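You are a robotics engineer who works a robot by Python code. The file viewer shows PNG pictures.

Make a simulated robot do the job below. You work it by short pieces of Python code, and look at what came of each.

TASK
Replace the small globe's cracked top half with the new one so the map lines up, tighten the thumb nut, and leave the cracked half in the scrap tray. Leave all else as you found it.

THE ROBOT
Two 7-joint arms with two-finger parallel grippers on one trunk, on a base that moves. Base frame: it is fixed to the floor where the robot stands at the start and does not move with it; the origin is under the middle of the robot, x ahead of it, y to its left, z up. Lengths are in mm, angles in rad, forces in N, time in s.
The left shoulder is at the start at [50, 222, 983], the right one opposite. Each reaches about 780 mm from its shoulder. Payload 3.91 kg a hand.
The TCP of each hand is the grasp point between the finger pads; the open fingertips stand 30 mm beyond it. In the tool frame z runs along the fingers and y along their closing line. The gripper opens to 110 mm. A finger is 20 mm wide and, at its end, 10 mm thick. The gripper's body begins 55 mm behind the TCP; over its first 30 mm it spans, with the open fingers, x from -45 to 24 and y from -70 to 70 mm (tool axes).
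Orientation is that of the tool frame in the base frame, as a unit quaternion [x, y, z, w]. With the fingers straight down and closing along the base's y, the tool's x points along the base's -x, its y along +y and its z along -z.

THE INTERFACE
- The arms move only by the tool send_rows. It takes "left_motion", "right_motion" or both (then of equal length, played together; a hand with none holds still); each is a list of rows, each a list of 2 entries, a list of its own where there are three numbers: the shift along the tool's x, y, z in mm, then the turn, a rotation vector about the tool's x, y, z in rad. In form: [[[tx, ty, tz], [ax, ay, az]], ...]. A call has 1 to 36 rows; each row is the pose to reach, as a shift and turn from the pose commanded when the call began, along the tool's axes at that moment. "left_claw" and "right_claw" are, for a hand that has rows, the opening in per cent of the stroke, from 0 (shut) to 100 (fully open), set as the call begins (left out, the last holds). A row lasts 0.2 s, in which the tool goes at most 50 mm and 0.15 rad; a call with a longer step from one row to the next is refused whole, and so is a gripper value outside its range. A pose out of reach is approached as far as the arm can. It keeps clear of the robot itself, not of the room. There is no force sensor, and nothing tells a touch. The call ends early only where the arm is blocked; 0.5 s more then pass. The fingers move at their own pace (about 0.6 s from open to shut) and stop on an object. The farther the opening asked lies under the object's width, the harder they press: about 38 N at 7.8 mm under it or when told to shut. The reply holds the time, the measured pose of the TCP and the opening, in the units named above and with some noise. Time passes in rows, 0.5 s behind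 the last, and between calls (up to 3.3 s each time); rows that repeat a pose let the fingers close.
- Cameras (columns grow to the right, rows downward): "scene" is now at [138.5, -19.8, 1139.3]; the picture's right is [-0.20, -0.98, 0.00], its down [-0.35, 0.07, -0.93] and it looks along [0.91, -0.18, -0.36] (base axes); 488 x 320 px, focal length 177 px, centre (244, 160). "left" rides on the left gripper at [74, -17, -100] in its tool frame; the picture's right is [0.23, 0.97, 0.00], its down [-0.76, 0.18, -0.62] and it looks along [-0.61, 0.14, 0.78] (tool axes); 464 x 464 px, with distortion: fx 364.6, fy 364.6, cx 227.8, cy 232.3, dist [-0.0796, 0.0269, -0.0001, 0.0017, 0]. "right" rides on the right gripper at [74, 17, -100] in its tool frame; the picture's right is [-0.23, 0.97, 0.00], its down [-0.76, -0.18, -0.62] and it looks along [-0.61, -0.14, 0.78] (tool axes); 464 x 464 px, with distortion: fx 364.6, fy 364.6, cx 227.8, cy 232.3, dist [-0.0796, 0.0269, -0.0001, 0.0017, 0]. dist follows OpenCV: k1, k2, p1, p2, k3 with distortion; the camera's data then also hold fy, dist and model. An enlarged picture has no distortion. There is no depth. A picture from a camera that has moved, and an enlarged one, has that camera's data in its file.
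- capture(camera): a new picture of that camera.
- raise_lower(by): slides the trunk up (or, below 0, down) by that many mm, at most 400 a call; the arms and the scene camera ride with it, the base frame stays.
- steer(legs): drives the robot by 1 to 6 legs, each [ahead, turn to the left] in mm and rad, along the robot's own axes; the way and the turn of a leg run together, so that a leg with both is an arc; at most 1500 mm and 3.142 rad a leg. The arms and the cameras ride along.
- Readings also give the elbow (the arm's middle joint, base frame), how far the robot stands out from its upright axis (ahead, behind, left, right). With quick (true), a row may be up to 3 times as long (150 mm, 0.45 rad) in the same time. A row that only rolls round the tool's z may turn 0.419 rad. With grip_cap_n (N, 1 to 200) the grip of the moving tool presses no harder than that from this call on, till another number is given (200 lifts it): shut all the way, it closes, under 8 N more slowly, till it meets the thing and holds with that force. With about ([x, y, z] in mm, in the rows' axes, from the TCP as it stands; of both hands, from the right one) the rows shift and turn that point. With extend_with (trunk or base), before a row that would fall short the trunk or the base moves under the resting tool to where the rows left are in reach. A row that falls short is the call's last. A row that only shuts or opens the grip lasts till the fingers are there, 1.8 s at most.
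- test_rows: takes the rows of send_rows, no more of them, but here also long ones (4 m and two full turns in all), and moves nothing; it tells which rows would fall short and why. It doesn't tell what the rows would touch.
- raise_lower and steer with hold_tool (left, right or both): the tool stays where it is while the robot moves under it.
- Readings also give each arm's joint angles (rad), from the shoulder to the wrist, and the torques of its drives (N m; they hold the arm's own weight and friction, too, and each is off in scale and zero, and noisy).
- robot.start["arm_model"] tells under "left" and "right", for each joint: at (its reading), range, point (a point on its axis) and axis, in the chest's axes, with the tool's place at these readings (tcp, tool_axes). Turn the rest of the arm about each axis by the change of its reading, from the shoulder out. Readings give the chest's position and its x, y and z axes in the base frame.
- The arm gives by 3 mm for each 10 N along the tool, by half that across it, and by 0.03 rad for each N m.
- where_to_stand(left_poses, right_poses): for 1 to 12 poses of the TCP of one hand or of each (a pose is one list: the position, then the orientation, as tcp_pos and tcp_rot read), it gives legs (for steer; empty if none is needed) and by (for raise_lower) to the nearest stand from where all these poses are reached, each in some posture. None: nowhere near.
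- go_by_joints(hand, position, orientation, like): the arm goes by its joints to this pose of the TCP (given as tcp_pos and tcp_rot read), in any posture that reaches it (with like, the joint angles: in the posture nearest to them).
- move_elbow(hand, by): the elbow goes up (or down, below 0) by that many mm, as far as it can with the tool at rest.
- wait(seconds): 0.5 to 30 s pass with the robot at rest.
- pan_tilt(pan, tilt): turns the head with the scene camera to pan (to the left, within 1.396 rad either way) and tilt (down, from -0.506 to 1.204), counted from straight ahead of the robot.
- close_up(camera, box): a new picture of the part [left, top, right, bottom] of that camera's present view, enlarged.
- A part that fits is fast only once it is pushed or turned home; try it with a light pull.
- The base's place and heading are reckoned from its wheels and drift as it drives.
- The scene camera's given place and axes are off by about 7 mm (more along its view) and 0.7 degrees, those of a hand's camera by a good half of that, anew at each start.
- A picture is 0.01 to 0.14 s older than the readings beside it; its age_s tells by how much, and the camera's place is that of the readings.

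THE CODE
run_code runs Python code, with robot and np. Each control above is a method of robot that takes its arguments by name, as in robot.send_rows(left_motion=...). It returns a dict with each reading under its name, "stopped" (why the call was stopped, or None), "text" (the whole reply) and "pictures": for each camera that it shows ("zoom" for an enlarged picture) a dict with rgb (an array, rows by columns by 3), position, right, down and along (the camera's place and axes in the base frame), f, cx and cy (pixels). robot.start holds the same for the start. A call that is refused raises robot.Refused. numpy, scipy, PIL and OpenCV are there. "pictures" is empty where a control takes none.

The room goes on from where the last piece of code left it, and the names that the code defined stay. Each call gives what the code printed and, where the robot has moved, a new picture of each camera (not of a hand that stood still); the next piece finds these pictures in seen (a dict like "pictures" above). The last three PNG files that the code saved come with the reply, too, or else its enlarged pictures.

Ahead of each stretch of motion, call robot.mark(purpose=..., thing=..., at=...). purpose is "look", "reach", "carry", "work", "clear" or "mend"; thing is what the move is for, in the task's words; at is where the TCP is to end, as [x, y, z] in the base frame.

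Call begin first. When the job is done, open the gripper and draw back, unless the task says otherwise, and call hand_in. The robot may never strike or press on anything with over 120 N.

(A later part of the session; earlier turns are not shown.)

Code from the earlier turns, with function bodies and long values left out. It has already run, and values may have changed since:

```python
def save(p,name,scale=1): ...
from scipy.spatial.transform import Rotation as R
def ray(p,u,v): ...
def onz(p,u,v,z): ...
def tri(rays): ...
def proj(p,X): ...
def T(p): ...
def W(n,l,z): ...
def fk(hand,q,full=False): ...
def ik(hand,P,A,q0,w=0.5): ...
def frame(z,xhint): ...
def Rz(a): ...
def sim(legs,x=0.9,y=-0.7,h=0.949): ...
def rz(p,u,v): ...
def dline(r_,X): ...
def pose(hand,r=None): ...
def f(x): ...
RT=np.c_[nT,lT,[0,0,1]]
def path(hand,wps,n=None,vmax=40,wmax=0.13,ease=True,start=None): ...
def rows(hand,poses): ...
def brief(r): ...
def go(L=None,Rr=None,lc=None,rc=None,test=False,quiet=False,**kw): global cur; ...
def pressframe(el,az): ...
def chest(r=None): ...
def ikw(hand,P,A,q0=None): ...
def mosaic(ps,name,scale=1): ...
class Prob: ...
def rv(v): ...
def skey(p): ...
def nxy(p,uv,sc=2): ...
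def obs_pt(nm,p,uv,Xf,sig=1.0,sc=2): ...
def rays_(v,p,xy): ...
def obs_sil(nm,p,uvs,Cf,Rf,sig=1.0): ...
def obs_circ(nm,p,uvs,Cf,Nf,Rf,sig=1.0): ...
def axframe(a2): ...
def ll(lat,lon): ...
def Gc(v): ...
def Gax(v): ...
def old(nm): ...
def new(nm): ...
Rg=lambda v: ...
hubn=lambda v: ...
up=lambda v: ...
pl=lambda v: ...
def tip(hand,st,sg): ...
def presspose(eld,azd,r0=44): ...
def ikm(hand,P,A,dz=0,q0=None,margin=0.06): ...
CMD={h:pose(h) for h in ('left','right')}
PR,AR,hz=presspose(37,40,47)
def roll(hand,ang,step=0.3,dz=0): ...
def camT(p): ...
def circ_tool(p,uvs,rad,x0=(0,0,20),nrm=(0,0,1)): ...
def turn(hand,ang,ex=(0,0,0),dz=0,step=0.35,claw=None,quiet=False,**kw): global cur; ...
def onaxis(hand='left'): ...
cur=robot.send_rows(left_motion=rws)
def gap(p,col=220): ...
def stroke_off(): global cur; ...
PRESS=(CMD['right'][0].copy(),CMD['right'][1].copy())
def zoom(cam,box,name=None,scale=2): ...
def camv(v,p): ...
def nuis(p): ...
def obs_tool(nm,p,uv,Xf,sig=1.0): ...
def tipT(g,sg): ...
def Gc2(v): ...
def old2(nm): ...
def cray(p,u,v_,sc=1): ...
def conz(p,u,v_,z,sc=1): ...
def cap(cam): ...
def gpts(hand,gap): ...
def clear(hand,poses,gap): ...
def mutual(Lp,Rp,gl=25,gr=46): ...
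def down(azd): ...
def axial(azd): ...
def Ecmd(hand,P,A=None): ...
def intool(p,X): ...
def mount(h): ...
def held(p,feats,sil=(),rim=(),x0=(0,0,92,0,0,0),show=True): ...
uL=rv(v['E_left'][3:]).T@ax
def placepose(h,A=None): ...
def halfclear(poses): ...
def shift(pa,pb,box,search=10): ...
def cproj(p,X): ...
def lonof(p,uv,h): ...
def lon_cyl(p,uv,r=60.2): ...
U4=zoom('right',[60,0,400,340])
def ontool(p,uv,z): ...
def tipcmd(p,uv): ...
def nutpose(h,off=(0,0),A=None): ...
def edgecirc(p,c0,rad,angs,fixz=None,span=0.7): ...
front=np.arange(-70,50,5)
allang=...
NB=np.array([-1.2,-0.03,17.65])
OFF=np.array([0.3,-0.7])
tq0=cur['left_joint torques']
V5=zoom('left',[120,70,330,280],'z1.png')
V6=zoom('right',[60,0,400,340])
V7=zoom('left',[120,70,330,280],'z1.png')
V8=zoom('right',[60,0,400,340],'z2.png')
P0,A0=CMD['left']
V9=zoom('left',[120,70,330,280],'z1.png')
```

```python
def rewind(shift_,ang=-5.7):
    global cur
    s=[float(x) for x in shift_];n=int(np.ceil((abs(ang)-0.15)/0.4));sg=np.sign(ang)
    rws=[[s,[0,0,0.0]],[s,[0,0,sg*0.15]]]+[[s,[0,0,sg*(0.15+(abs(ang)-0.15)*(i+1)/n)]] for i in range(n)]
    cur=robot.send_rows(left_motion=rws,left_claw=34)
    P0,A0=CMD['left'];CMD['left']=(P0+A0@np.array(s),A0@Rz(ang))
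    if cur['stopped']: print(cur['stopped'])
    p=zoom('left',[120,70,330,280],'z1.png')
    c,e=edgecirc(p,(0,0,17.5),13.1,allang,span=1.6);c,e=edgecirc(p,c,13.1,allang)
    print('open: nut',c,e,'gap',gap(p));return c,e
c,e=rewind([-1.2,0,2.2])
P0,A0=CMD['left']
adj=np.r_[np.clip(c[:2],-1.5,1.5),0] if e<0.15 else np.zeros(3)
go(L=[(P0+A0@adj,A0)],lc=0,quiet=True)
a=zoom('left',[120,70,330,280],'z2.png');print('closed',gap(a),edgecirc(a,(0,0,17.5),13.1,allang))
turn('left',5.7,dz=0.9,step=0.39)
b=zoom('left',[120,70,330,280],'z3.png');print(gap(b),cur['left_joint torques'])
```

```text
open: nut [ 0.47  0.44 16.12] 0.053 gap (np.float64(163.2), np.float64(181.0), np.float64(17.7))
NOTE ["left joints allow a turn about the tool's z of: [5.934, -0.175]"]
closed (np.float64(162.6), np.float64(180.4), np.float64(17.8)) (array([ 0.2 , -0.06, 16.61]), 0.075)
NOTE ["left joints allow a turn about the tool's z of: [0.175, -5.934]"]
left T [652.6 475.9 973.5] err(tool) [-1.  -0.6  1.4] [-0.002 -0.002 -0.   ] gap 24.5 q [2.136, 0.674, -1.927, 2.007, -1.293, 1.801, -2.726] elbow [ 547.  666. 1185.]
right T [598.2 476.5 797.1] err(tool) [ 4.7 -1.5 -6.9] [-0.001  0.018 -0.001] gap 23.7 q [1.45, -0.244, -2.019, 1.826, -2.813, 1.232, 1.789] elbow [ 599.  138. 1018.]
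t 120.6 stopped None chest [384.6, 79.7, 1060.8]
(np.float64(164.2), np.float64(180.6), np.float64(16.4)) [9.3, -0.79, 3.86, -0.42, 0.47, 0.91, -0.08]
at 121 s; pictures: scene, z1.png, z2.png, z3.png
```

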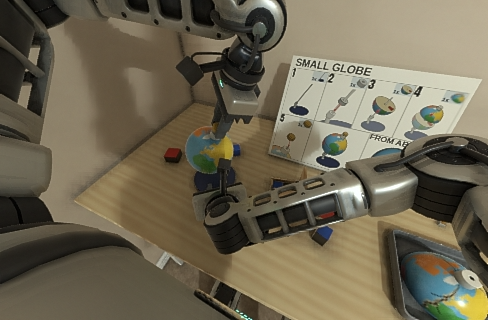

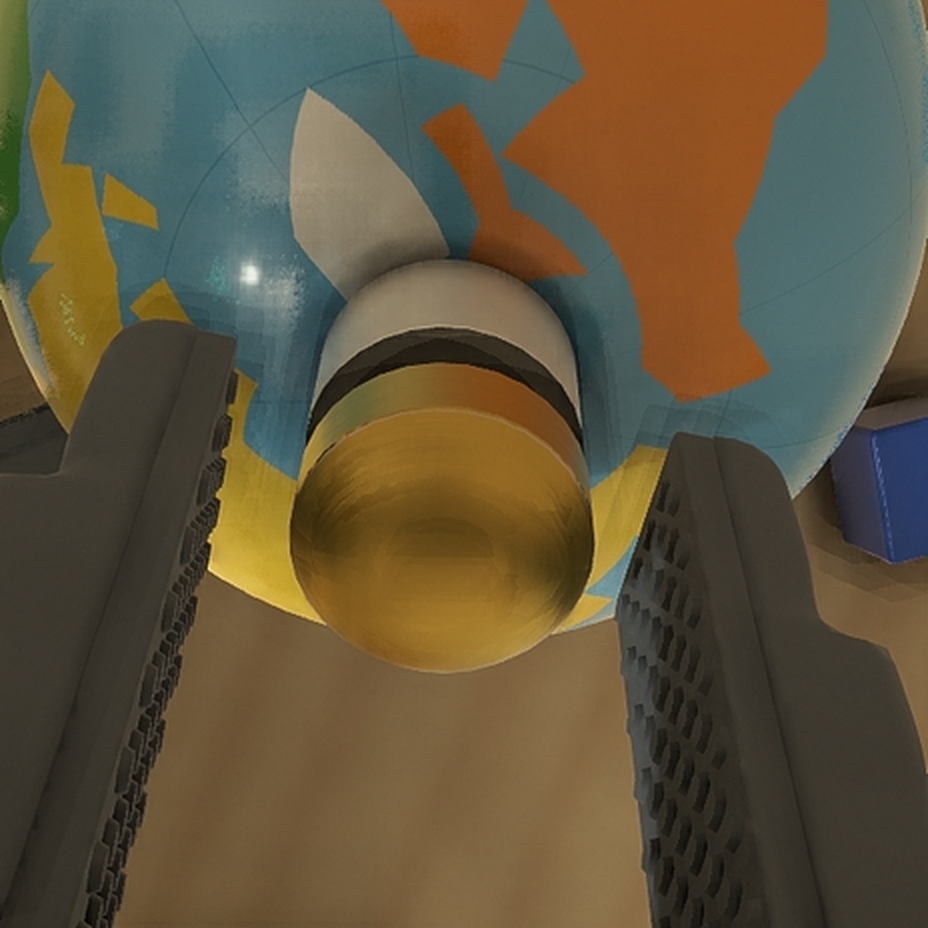

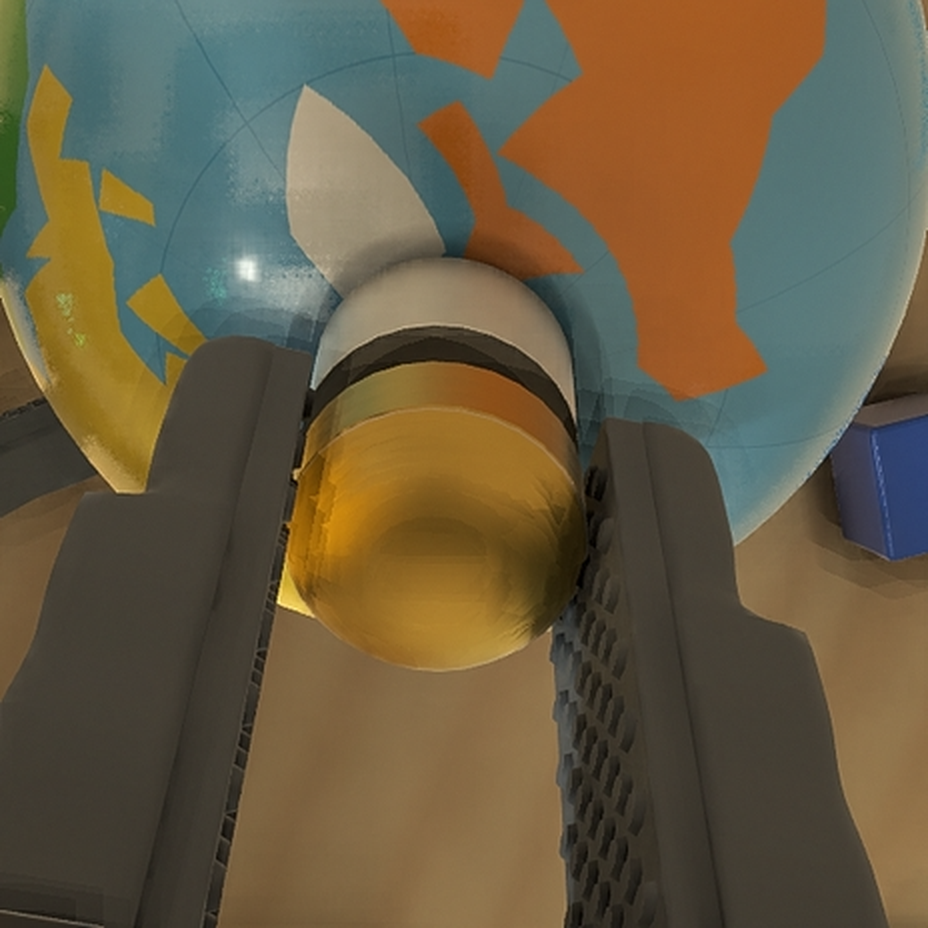

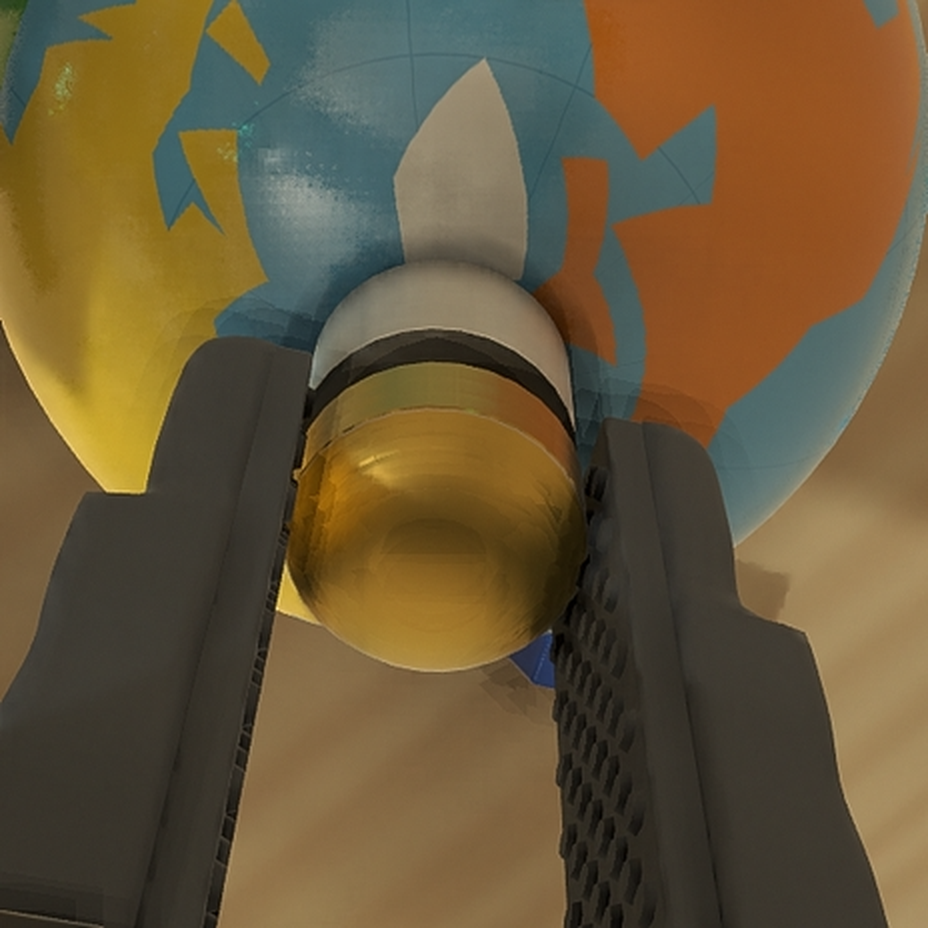

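```python
c,e=rewind([0,0,-1.5])
P0,A0=CMD['left']
adj=np.r_[np.clip(c[:2],-1.5,1.5),0] if e<0.15 else np.zeros(3)
go(L=[(P0+A0@adj,A0)],lc=0,quiet=True)
a=zoom('left',[120,70,330,280]);print('closed',gap(a),edgecirc(a,(0,0,18),13.1,allang))
turn('left',5.7,dz=0.9,step=0.36)
b=zoom('left',[120,70,330,280],'z2.png');print(gap(b),cur['left_joint torques'])
V10=zoom('right',[60,0,400,340],'z3.png');print(shift(U4,V10,(200,150,420,270),search=25))
```

```text
open: nut [-0.34 -0.02 17.98] 0.075 gap (np.float64(164.4), np.float64(179.8), np.float64(15.4))
NOTE ["left joints allow a turn about the tool's z of: [5.934, -0.175]"]
closed (np.float64(165.8), np.float64(181.4), np.float64(15.6)) (array([-0.73, -0.02, 18.08]), 0.054)
NOTE ["left joints allow a turn about the tool's z of: [0.175, -5.934]"]
left T [652.1 476.1 973.9] err(tool) [-0.  -0.5  1.8] [-0.001 -0.001  0.003] gap 24.8 q [2.115, 0.681, -1.904, 2.009, -1.302, 1.817, -2.721] elbow [ 545.  665. 1179.]
right T [598.1 476.4 797.1] err(tool) [ 4.6 -1.5 -7. ] [-0.001  0.018 -0.001] gap 23.7 q [1.447, -0.244, -2.021, 1.822, -2.817, 1.229, 1.791] elbow [ 603.  137. 1020.]
t 128.4 stopped None chest [385.1, 80.0, 1062.0]
(np.float64(167.8), np.float64(181.6), np.float64(13.8)) [10.03, -0.99, 3.9, -1.49, 0.03, 0.85, -0.1]
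(array([-0.83, -0.67]), 0.993)
at 128 s; pictures: scene, z1.png, z2.png, z3.png
```

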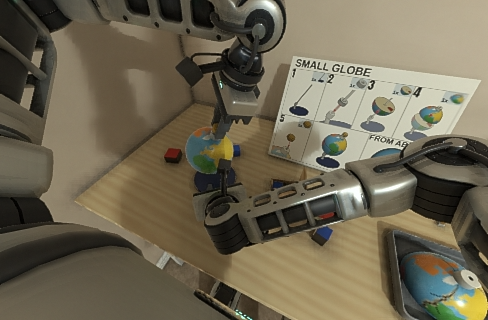

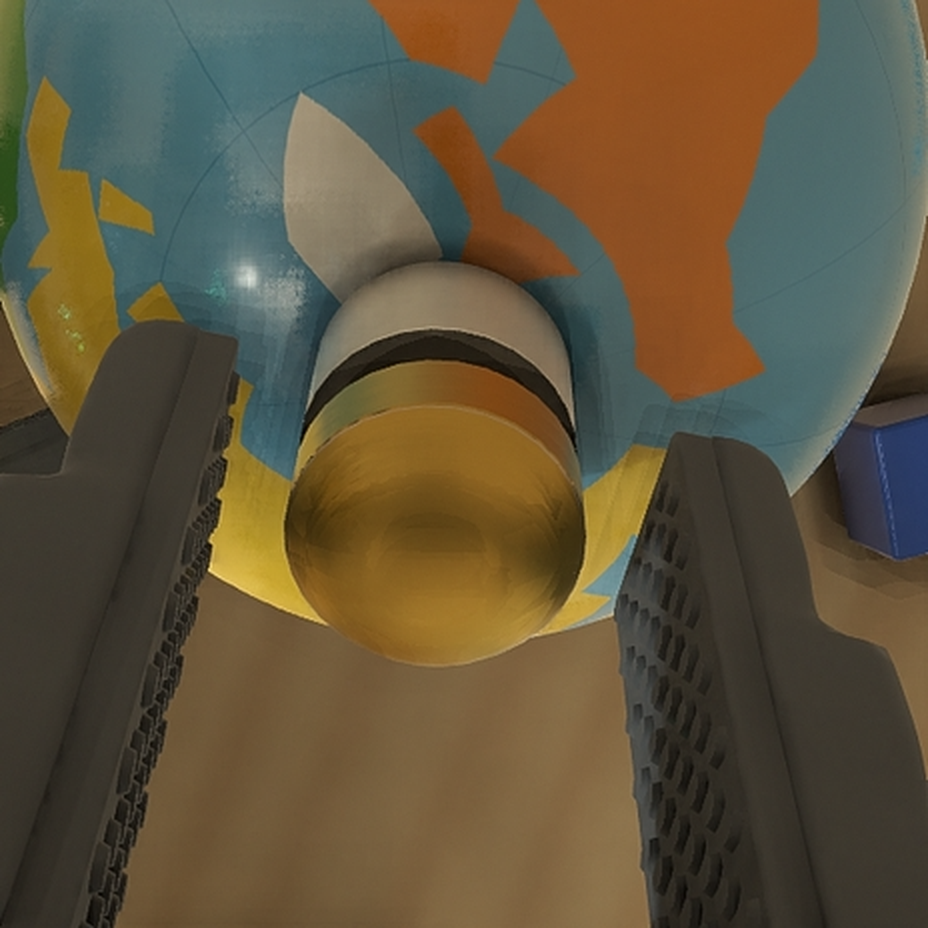

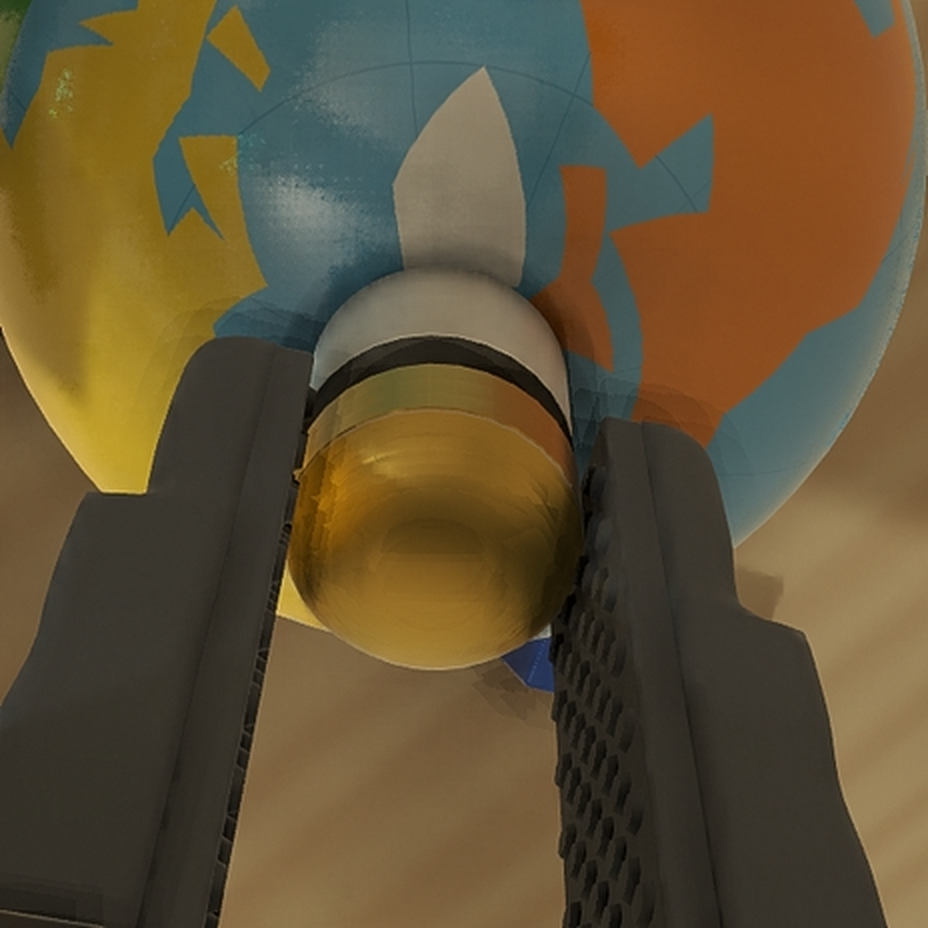

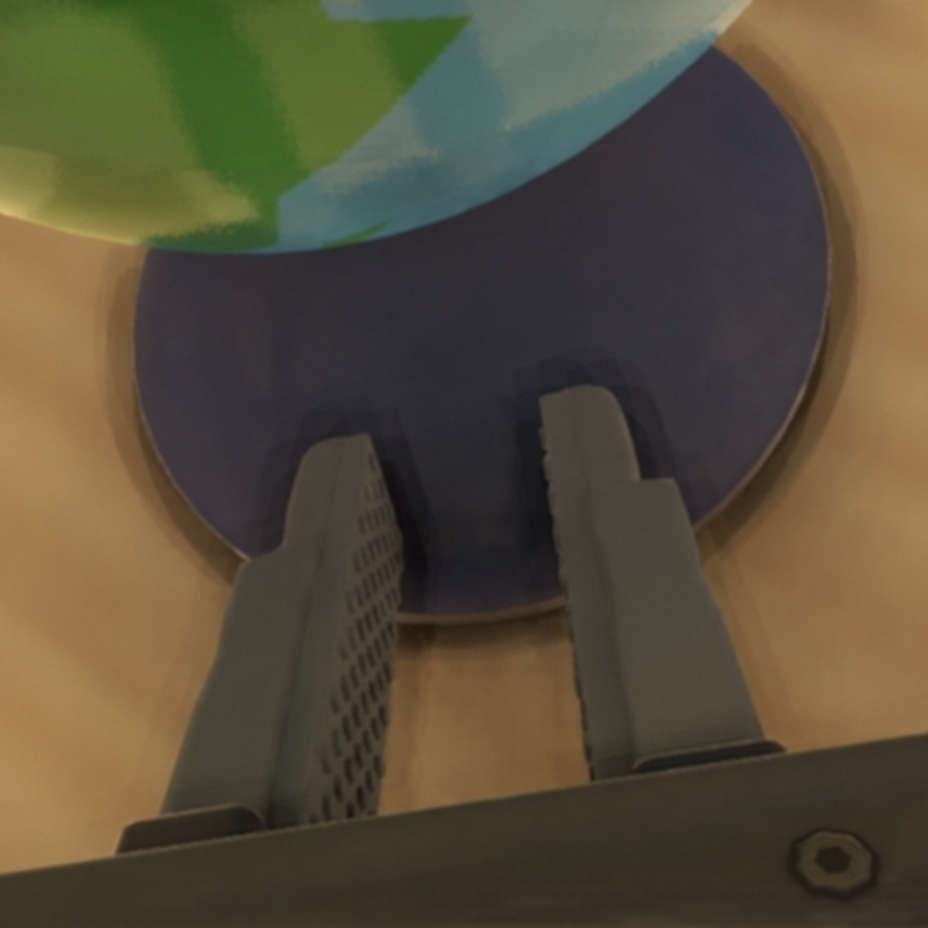

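```python
c,e=rewind([0,0,0.3])
P0,A0=CMD['left']
adj=np.r_[np.clip(c[:2]*[0.6,1],-1.5,1.5),0] if e<0.15 else np.zeros(3)
go(L=[(P0+A0@adj,A0)],lc=0,quiet=True)
a=zoom('left',[120,70,330,280]);print('closed',gap(a),edgecirc(a,(0,0,18),13.1,allang),cur['left_joint torques'])
RB=zoom('right',[60,0,400,340])
tot=0
def tstep(ang):
    global tot
    turn('left',ang,dz=ang/6.28,step=0.25,quiet=True);tot+=ang
    P,A=pose('left');b=zoom('left',[120,70,330,280],'z2.png');rr=zoom('right',[60,0,400,340],'z3.png')
    sg=shift(RB,rr,(200,150,420,270),search=25);sp=shift(RB,rr,(740,60,860,480))
    print('turned',round(tot,2),'tau7',cur['left_joint torques'][6],'roll err',R.from_matrix(CMD['left'][1].T@A).as_rotvec().round(3),'gap',gap(b)[2],'grip',cur['left_finger_gap'],'globe',sg,'foot',sp)
    return cur['left_joint torques'][6],sg,sp
for ang in (1.25,0.5,0.5):
    t7,sg,sp=tstep(ang)
    if abs(t7)>0.22 or np.abs(sp[0]).max()>2 or np.abs(sg[0]).max()>6: break
```

```text
open: nut [-0.25  0.59 16.56] 0.074 gap (np.float64(170.4), np.float64(183.8), np.float64(13.5))
NOTE ["left joints allow a turn about the tool's z of: [5.934, -0.175]"]
closed (np.float64(167.2), np.float64(180.3), np.float64(13.1)) (array([-0.22, -0.05, 17.54]), 0.062) [9.78, -0.38, 3.43, -2.46, -0.35, 0.57, -0.04]
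NOTE ["left joints allow a turn about the tool's z of: [4.712, -1.396]"]
turned 1.25 tau7 -0.09 roll err [ 0.001 -0.001  0.001] gap 13.1 grip 24.7 globe (array([-0.3 , -0.43]), 0.997) foot (array([-0.13, -0.32]), 0.999)
NOTE ["left joints allow a turn about the tool's z of: [4.189, -1.92]"]
turned 1.75 tau7 -0.28 roll err [ 0.002 -0.002 -0.004] gap 13.5 grip 24.7 globe (array([ 0.24, -0.6 ]), 0.997) foot (array([-0.12, -0.28]), 0.999)
at 135 s; pictures: scene, left, z1.png, z2.png, z3.png
```

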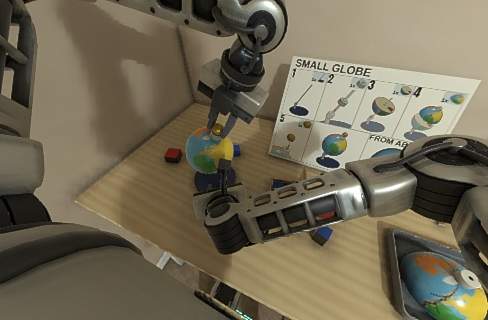

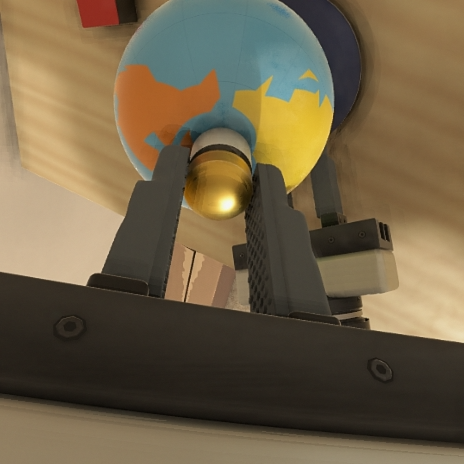

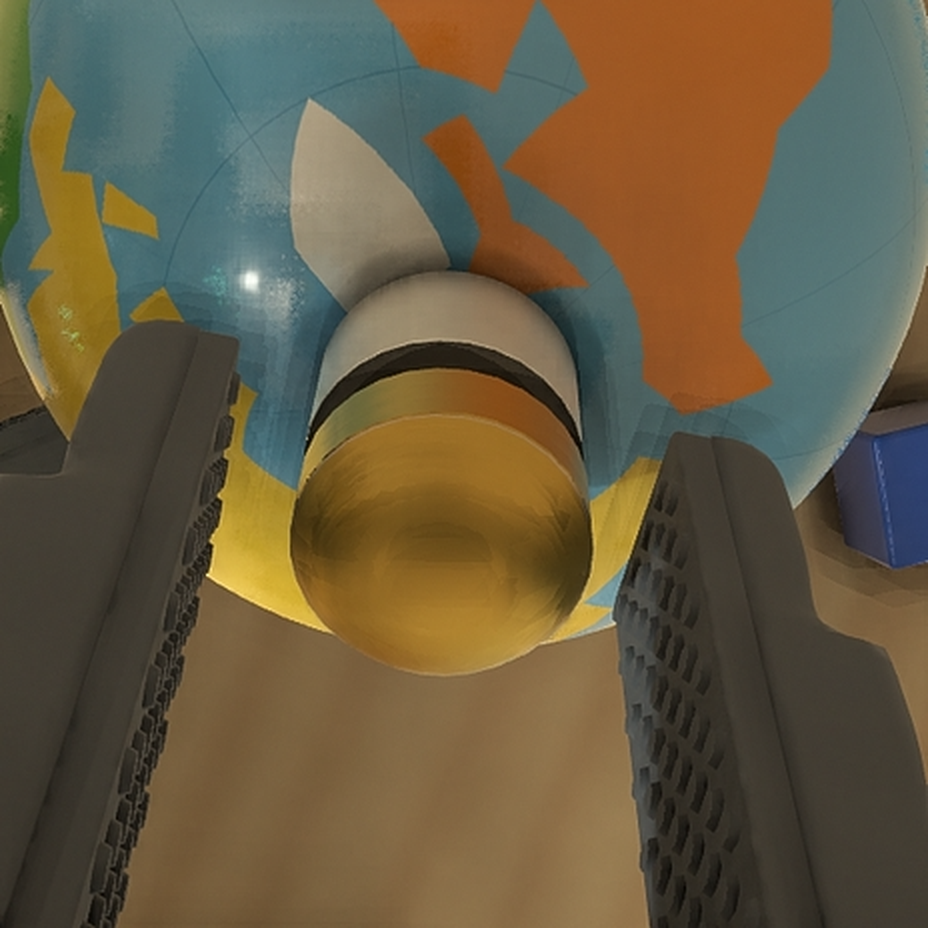

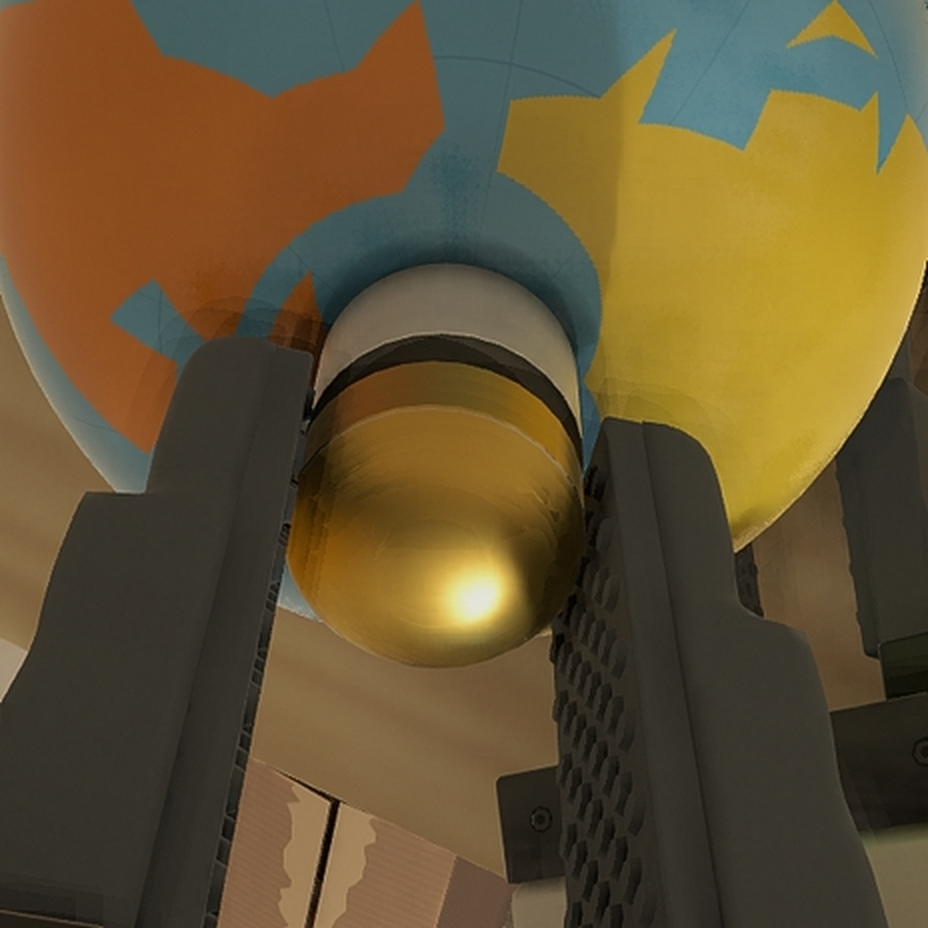

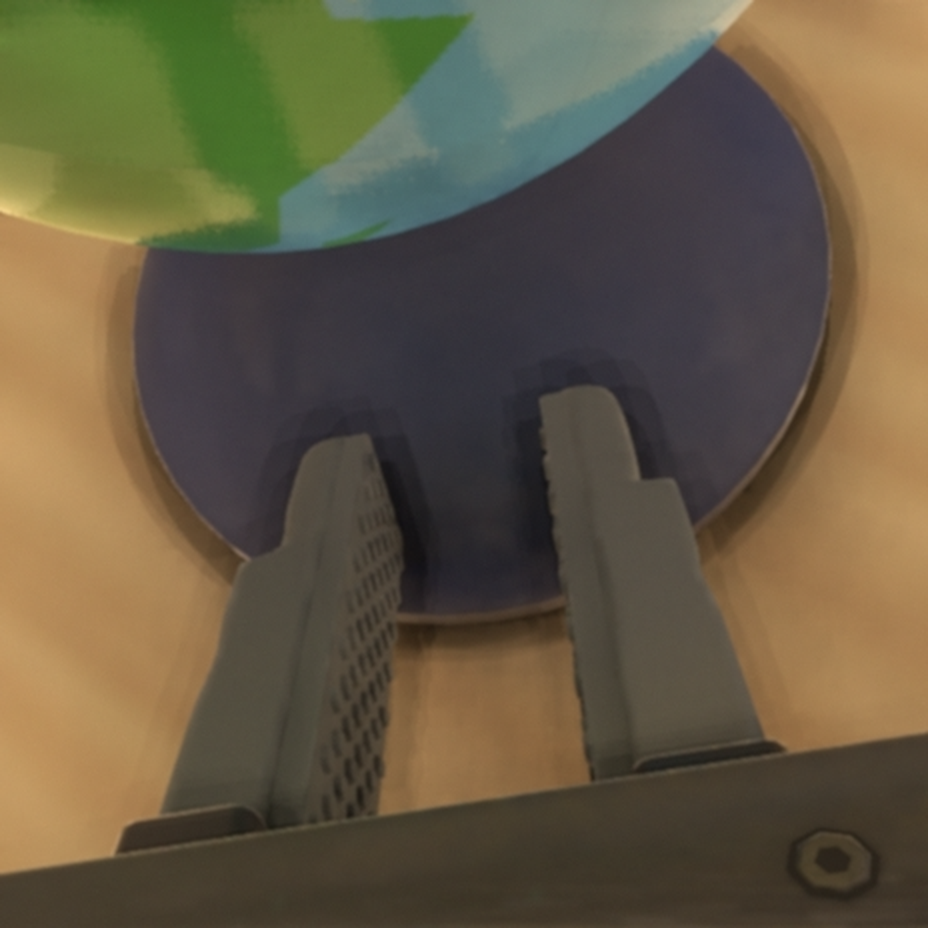

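```python
t7,sg,sp=tstep(0.22)
print(cur['left_joint torques'])
```

```text
NOTE ["left joints allow a turn about the tool's z of: [4.014, -2.269]"]
turned 1.97 tau7 -0.37 roll err [-0.     0.003 -0.014] gap 14.3 grip 25.1 globe (array([-0.32, -1.7 ]), 0.995) foot (array([ 0.46, -0.58]), 0.998)
[9.78, -2.36, 4.22, -1.76, -0.3, 0.66, -0.37]
at 136 s; pictures: scene, left, z2.png, z3.png
```

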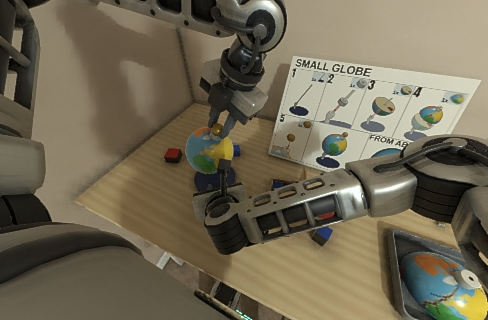

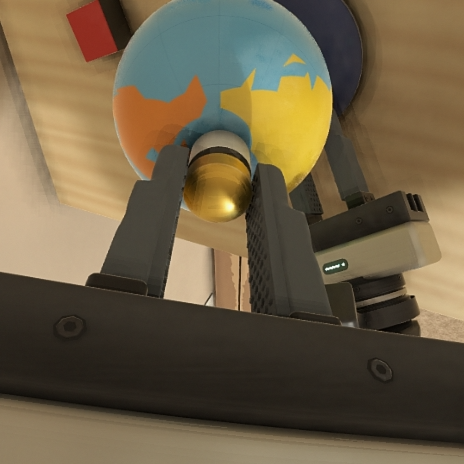

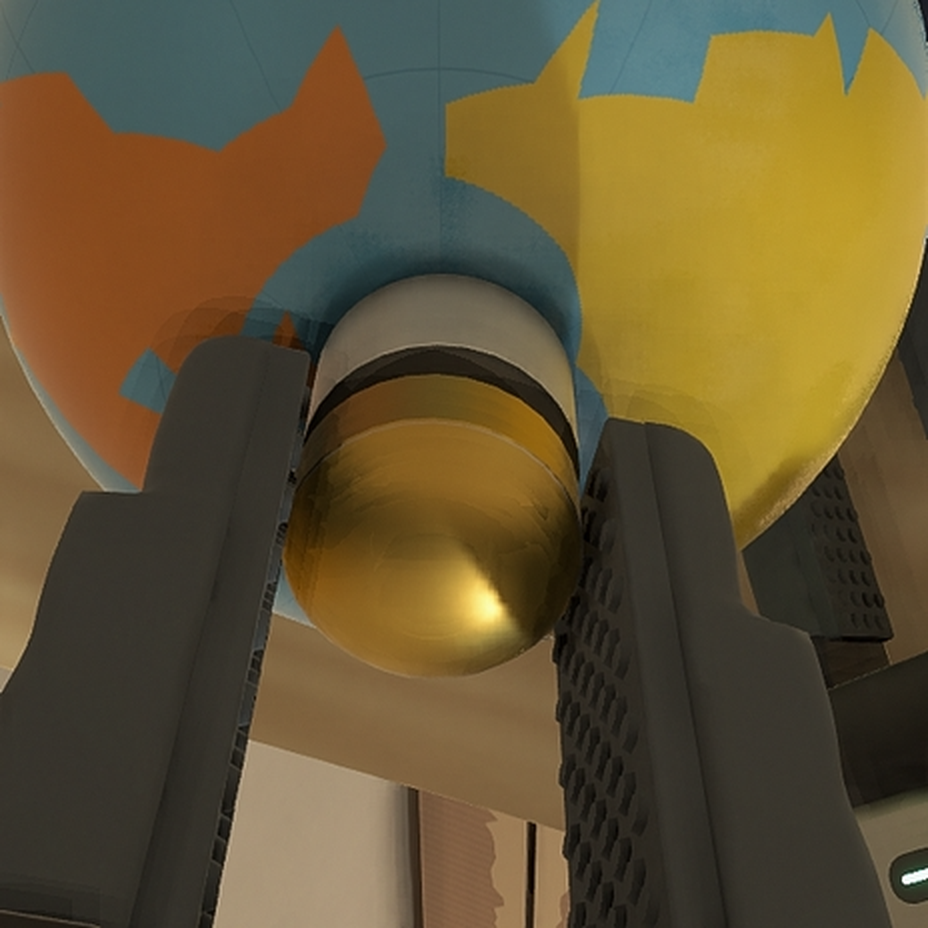

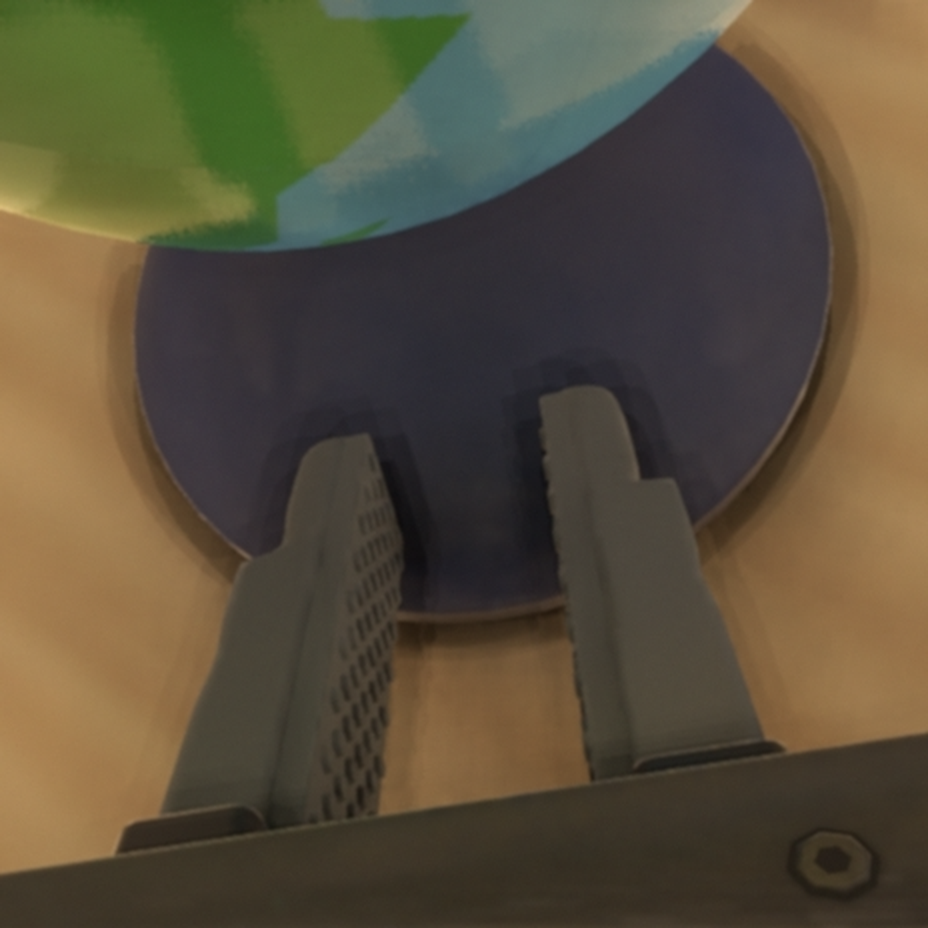

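```python
P0,A0=CMD['left'];P1,A1=CMD['right']
Lp=[(P0+d*uL,A0) for d in (0,0,8,28,52,70,80)]
Rp=[(P1,A1)]*3+[(PRESS[0]+[0,0,7],A1),(PRESS[0]+[0,0,20]-10*hz,A1),(PRESS[0]+[0,0,42]-35*hz,A1),(PRESS[0]+[0,0,60]-55*hz,A1)]
print(clear('right',Rp,24),mutual(Lp,Rp,110,24))
t=go(L=Lp,Rr=Rp,test=True)
if 'every row' in t['text']:
    robot.mark(purpose="clear", thing="thumb nut and the globe's stand", at=Lp[-1][0].tolist())
    go(L=Lp,Rr=Rp,lc=100)
    X1=zoom('scene',[172,115,252,186],'z1.png')
    X2=zoom('right',[40,0,400,240],'z2.png')
    X3=zoom('left',[120,0,330,210],'z3.png')
```

```text
[(25, 2), (25, 2), (25, 2), (28, 8), (30, 21), (30, 43), (38, 61)] [17, 17, 19, 18, 29, 45, 60]
7 rows: every row is in reach
NOTE ["left joints allow a turn about the tool's z of: [4.014, -2.443]", "right joints allow a turn about the tool's z of: [1.396, -1.222]"]
left T [ 653.7  445.1 1047.2] err(tool) [ 0.2 -0.7  1.6] [-0.002  0.004 -0.003] gap 109.7 q [2.363, 0.522, -1.981, 1.857, -1.07, 1.819, 0.923] elbow [ 529.  630. 1244.]
right T [559.3 442.2 848.3] err(tool) [ 0.3 -0.2  0.3] [0.005 0.001 0.003] gap 23.7 q [1.539, -0.183, -1.92, 2.098, -2.717, 1.412, 1.806] elbow [ 610.  124. 1045.]
t 138.6 stopped None chest [385.7, 79.4, 1061.7]
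at 139 s; pictures: scene, right, left, z1.png, z2.png, z3.png
```

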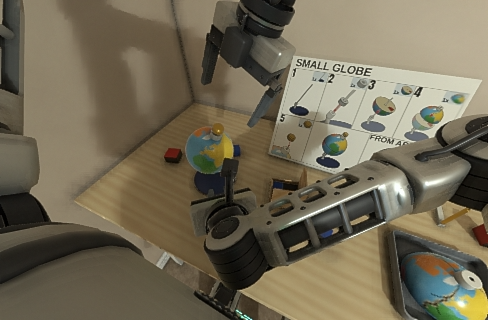

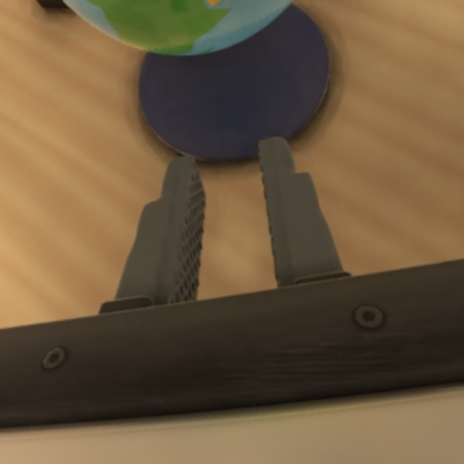

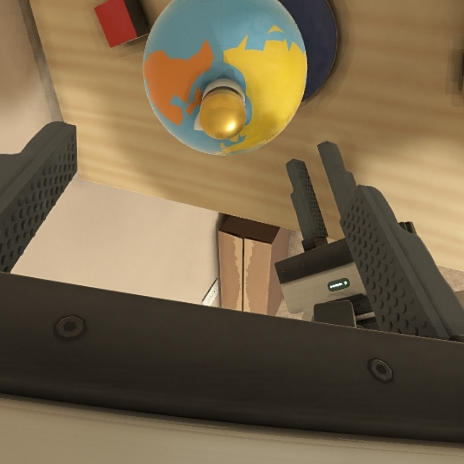

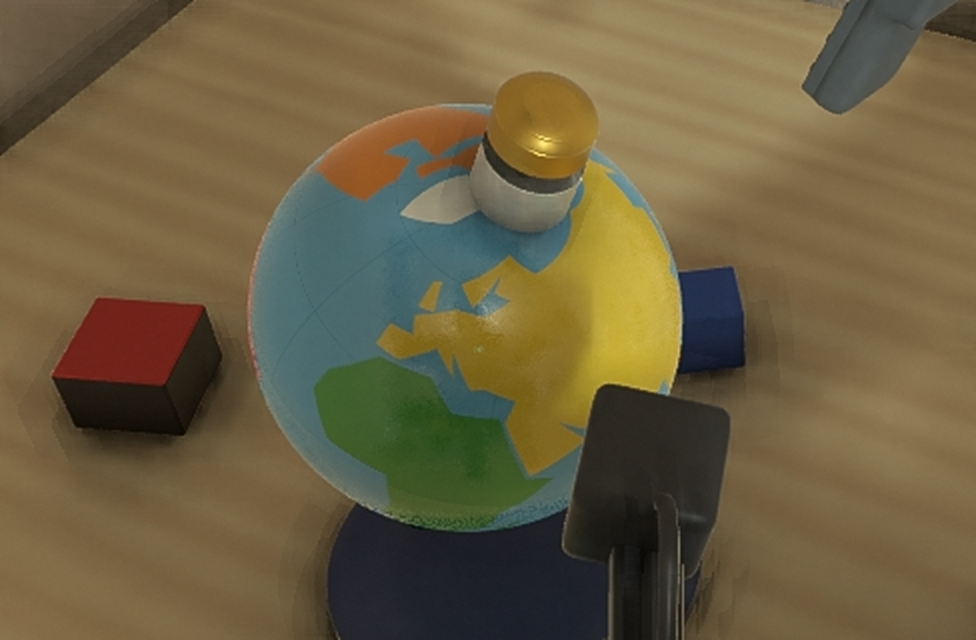

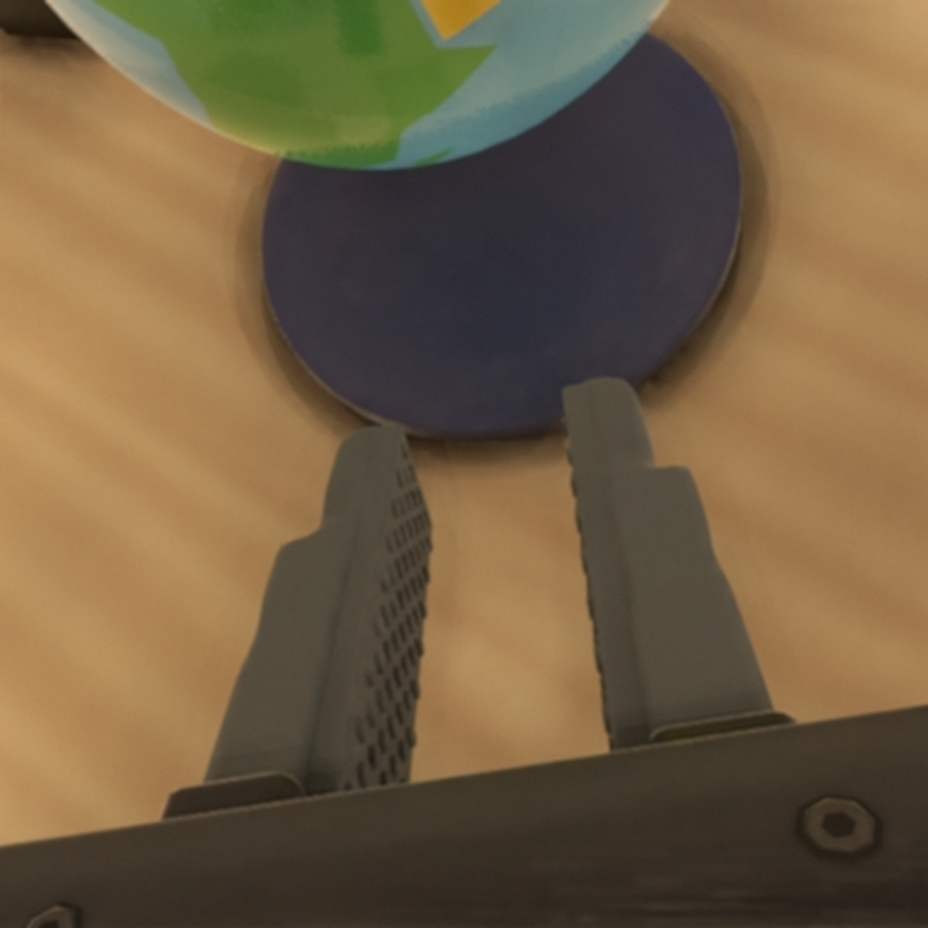

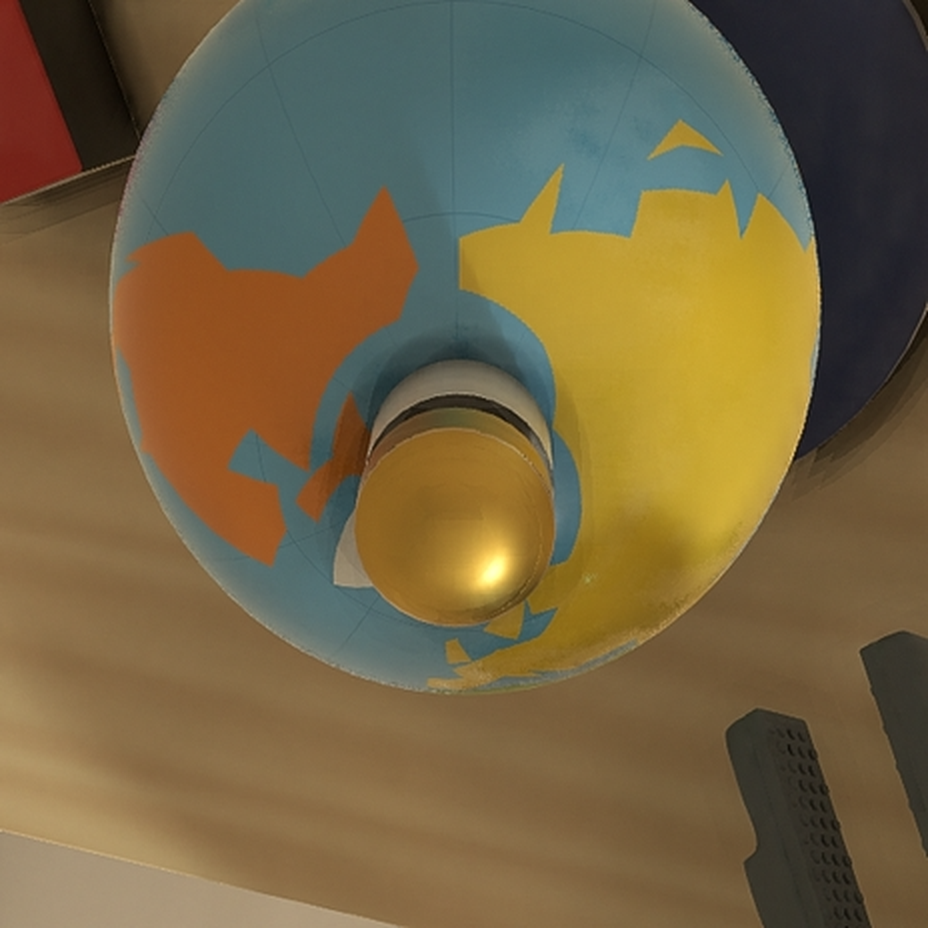

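```python
Rp=path('right',[(W(565,390,915),RT@frame([0.48,0.4,-0.78],[0.78,0.62,0])),(W(590,260,1010),RT@frame([0.15,0.15,-0.97],[0.85,0.5,0]))],vmax=40)
P0,A0=CMD['left']
Lp=path('left',[(W(640,520,1120),RT@frame([0,0.1,-1],RT.T@A0[:,0]))],n=len(Rp))
print(clear('right',Rp,110),clear('left',Lp,110),mutual(Lp,Rp,110,110))
t=go(L=Lp,Rr=Rp,test=True)
if 'every row' in t['text'] and min(mutual(Lp,Rp,110,110))>40:
    robot.mark(purpose="clear", thing="small globe", at=Rp[-1][0].tolist())
    go(L=Lp,Rr=Rp,rc=100)
    Y1=zoom('scene',[160,115,270,205],'z1.png')
    Y2=zoom('scene',[250,160,488,320],'z2.png')
    Y3=zoom('scene',[195,118,240,150],'z3.png')
```

```text
[(49, 74), (51, 99), (62, 121), (78, 141), (97, 161), (120, 179), (142, 197), (159, 209), (168, 214)] [(77, 239), (78, 251), (81, 262), (85, 274), (91, 286), (99, 298), (108, 309), (116, 318), (119, 323)] [53, 42, 35, 35, 49, 74, 109, 135, 144]
9 rows: every row is in reach
at 139 s; pictures: scene
```

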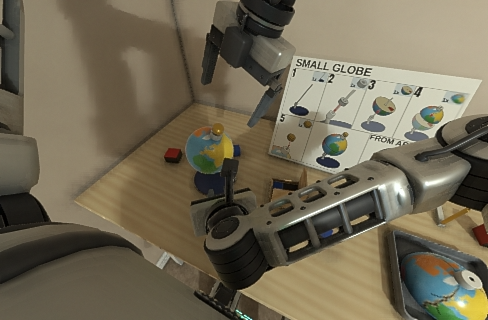

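```python
Lp=path('left',[(W(640,520,1120),RT@frame([0,0.1,-1],RT.T@A0[:,0]))],n=5)
m=mutual(Lp,Rp,110,110);print(m)
t=go(L=Lp,Rr=Rp,test=True)
if 'every row' in t['text'] and min(m)>40:
    robot.mark(purpose="clear", thing="small globe", at=Rp[-1][0].tolist())
    go(L=Lp,Rr=Rp,rc=100)
    Y1=zoom('scene',[160,115,270,205],'z1.png')
    Y2=zoom('scene',[250,160,488,320],'z2.png')
    Y3=zoom('scene',[180,145,240,185],'z3.png')
```

```text
[54, 51, 53, 72, 89, 104, 125, 139, 144]
9 rows: every row is in reach
NOTE ["left joints allow a turn about the tool's z of: [3.665, -2.443]", "right joints allow a turn about the tool's z of: [1.92, -4.189]"]
left T [ 638.8  520.2 1118.4] err(tool) [-1.1  0.3  1.6] [-0.003 -0.001 -0.001] gap 109.7 q [2.482, 0.89, -1.887, 1.82, -0.986, 1.913, 0.709] elbow [ 470.  716. 1220.]
right T [ 590.9  257.8 1008.1] err(tool) [-0.7  2.4  1.7] [ 0.004 -0.004 -0.002] gap 109.9 q [1.799, 0.414, -1.312, 2.1, -1.374, 1.627, 1.168] elbow [ 587.  -51. 1136.]
t 141.0 stopped None chest [386.0, 79.2, 1066.0]
at 141 s; pictures: scene, right, left, z1.png, z2.png, z3.png
```

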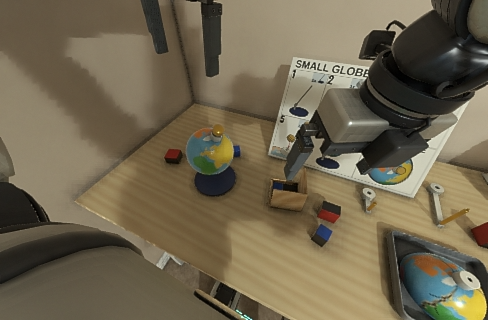

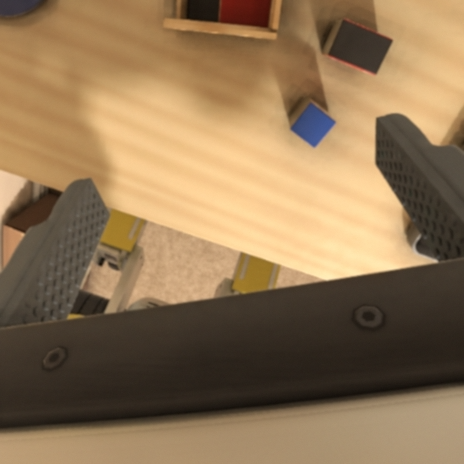

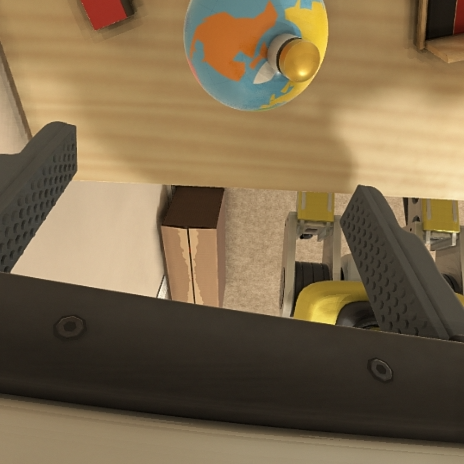

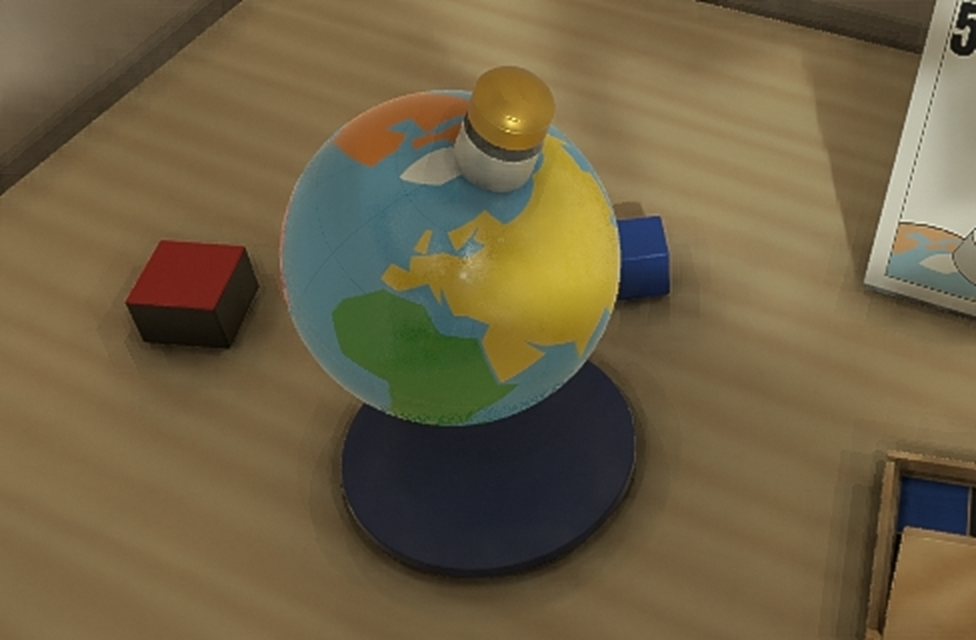

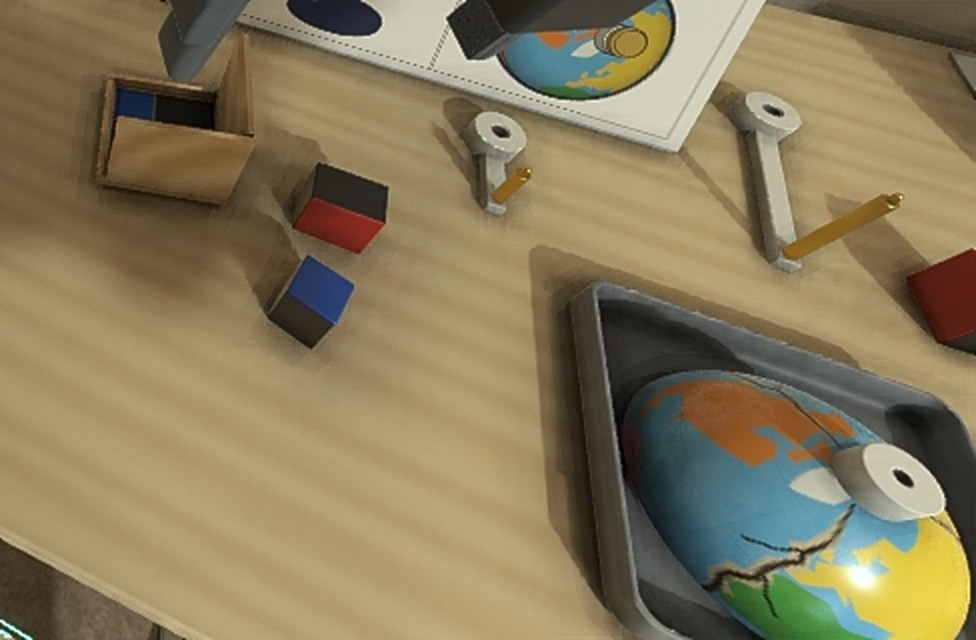

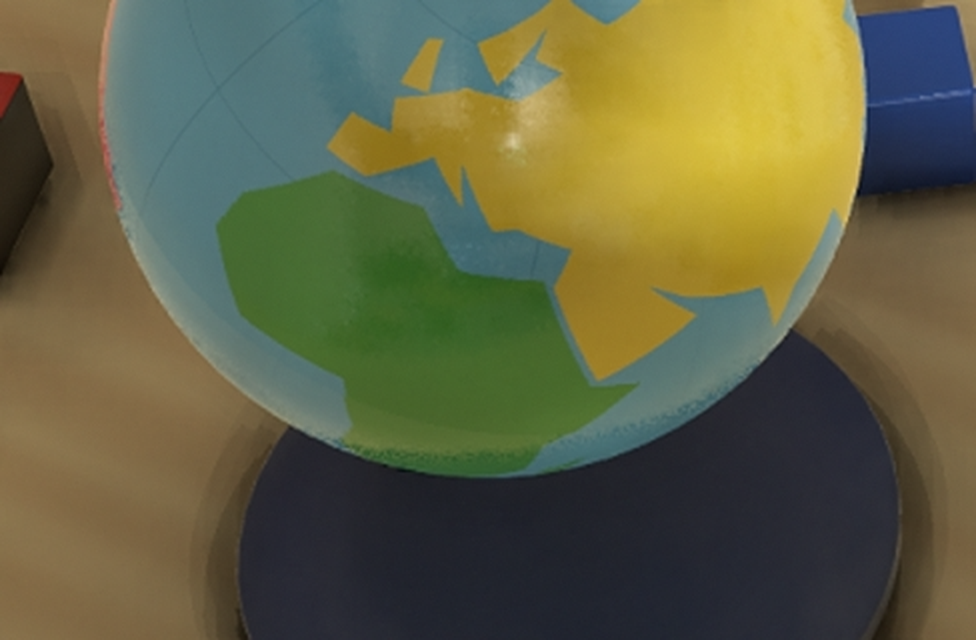

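Request:
hand_in()

```text
Handed in.
```

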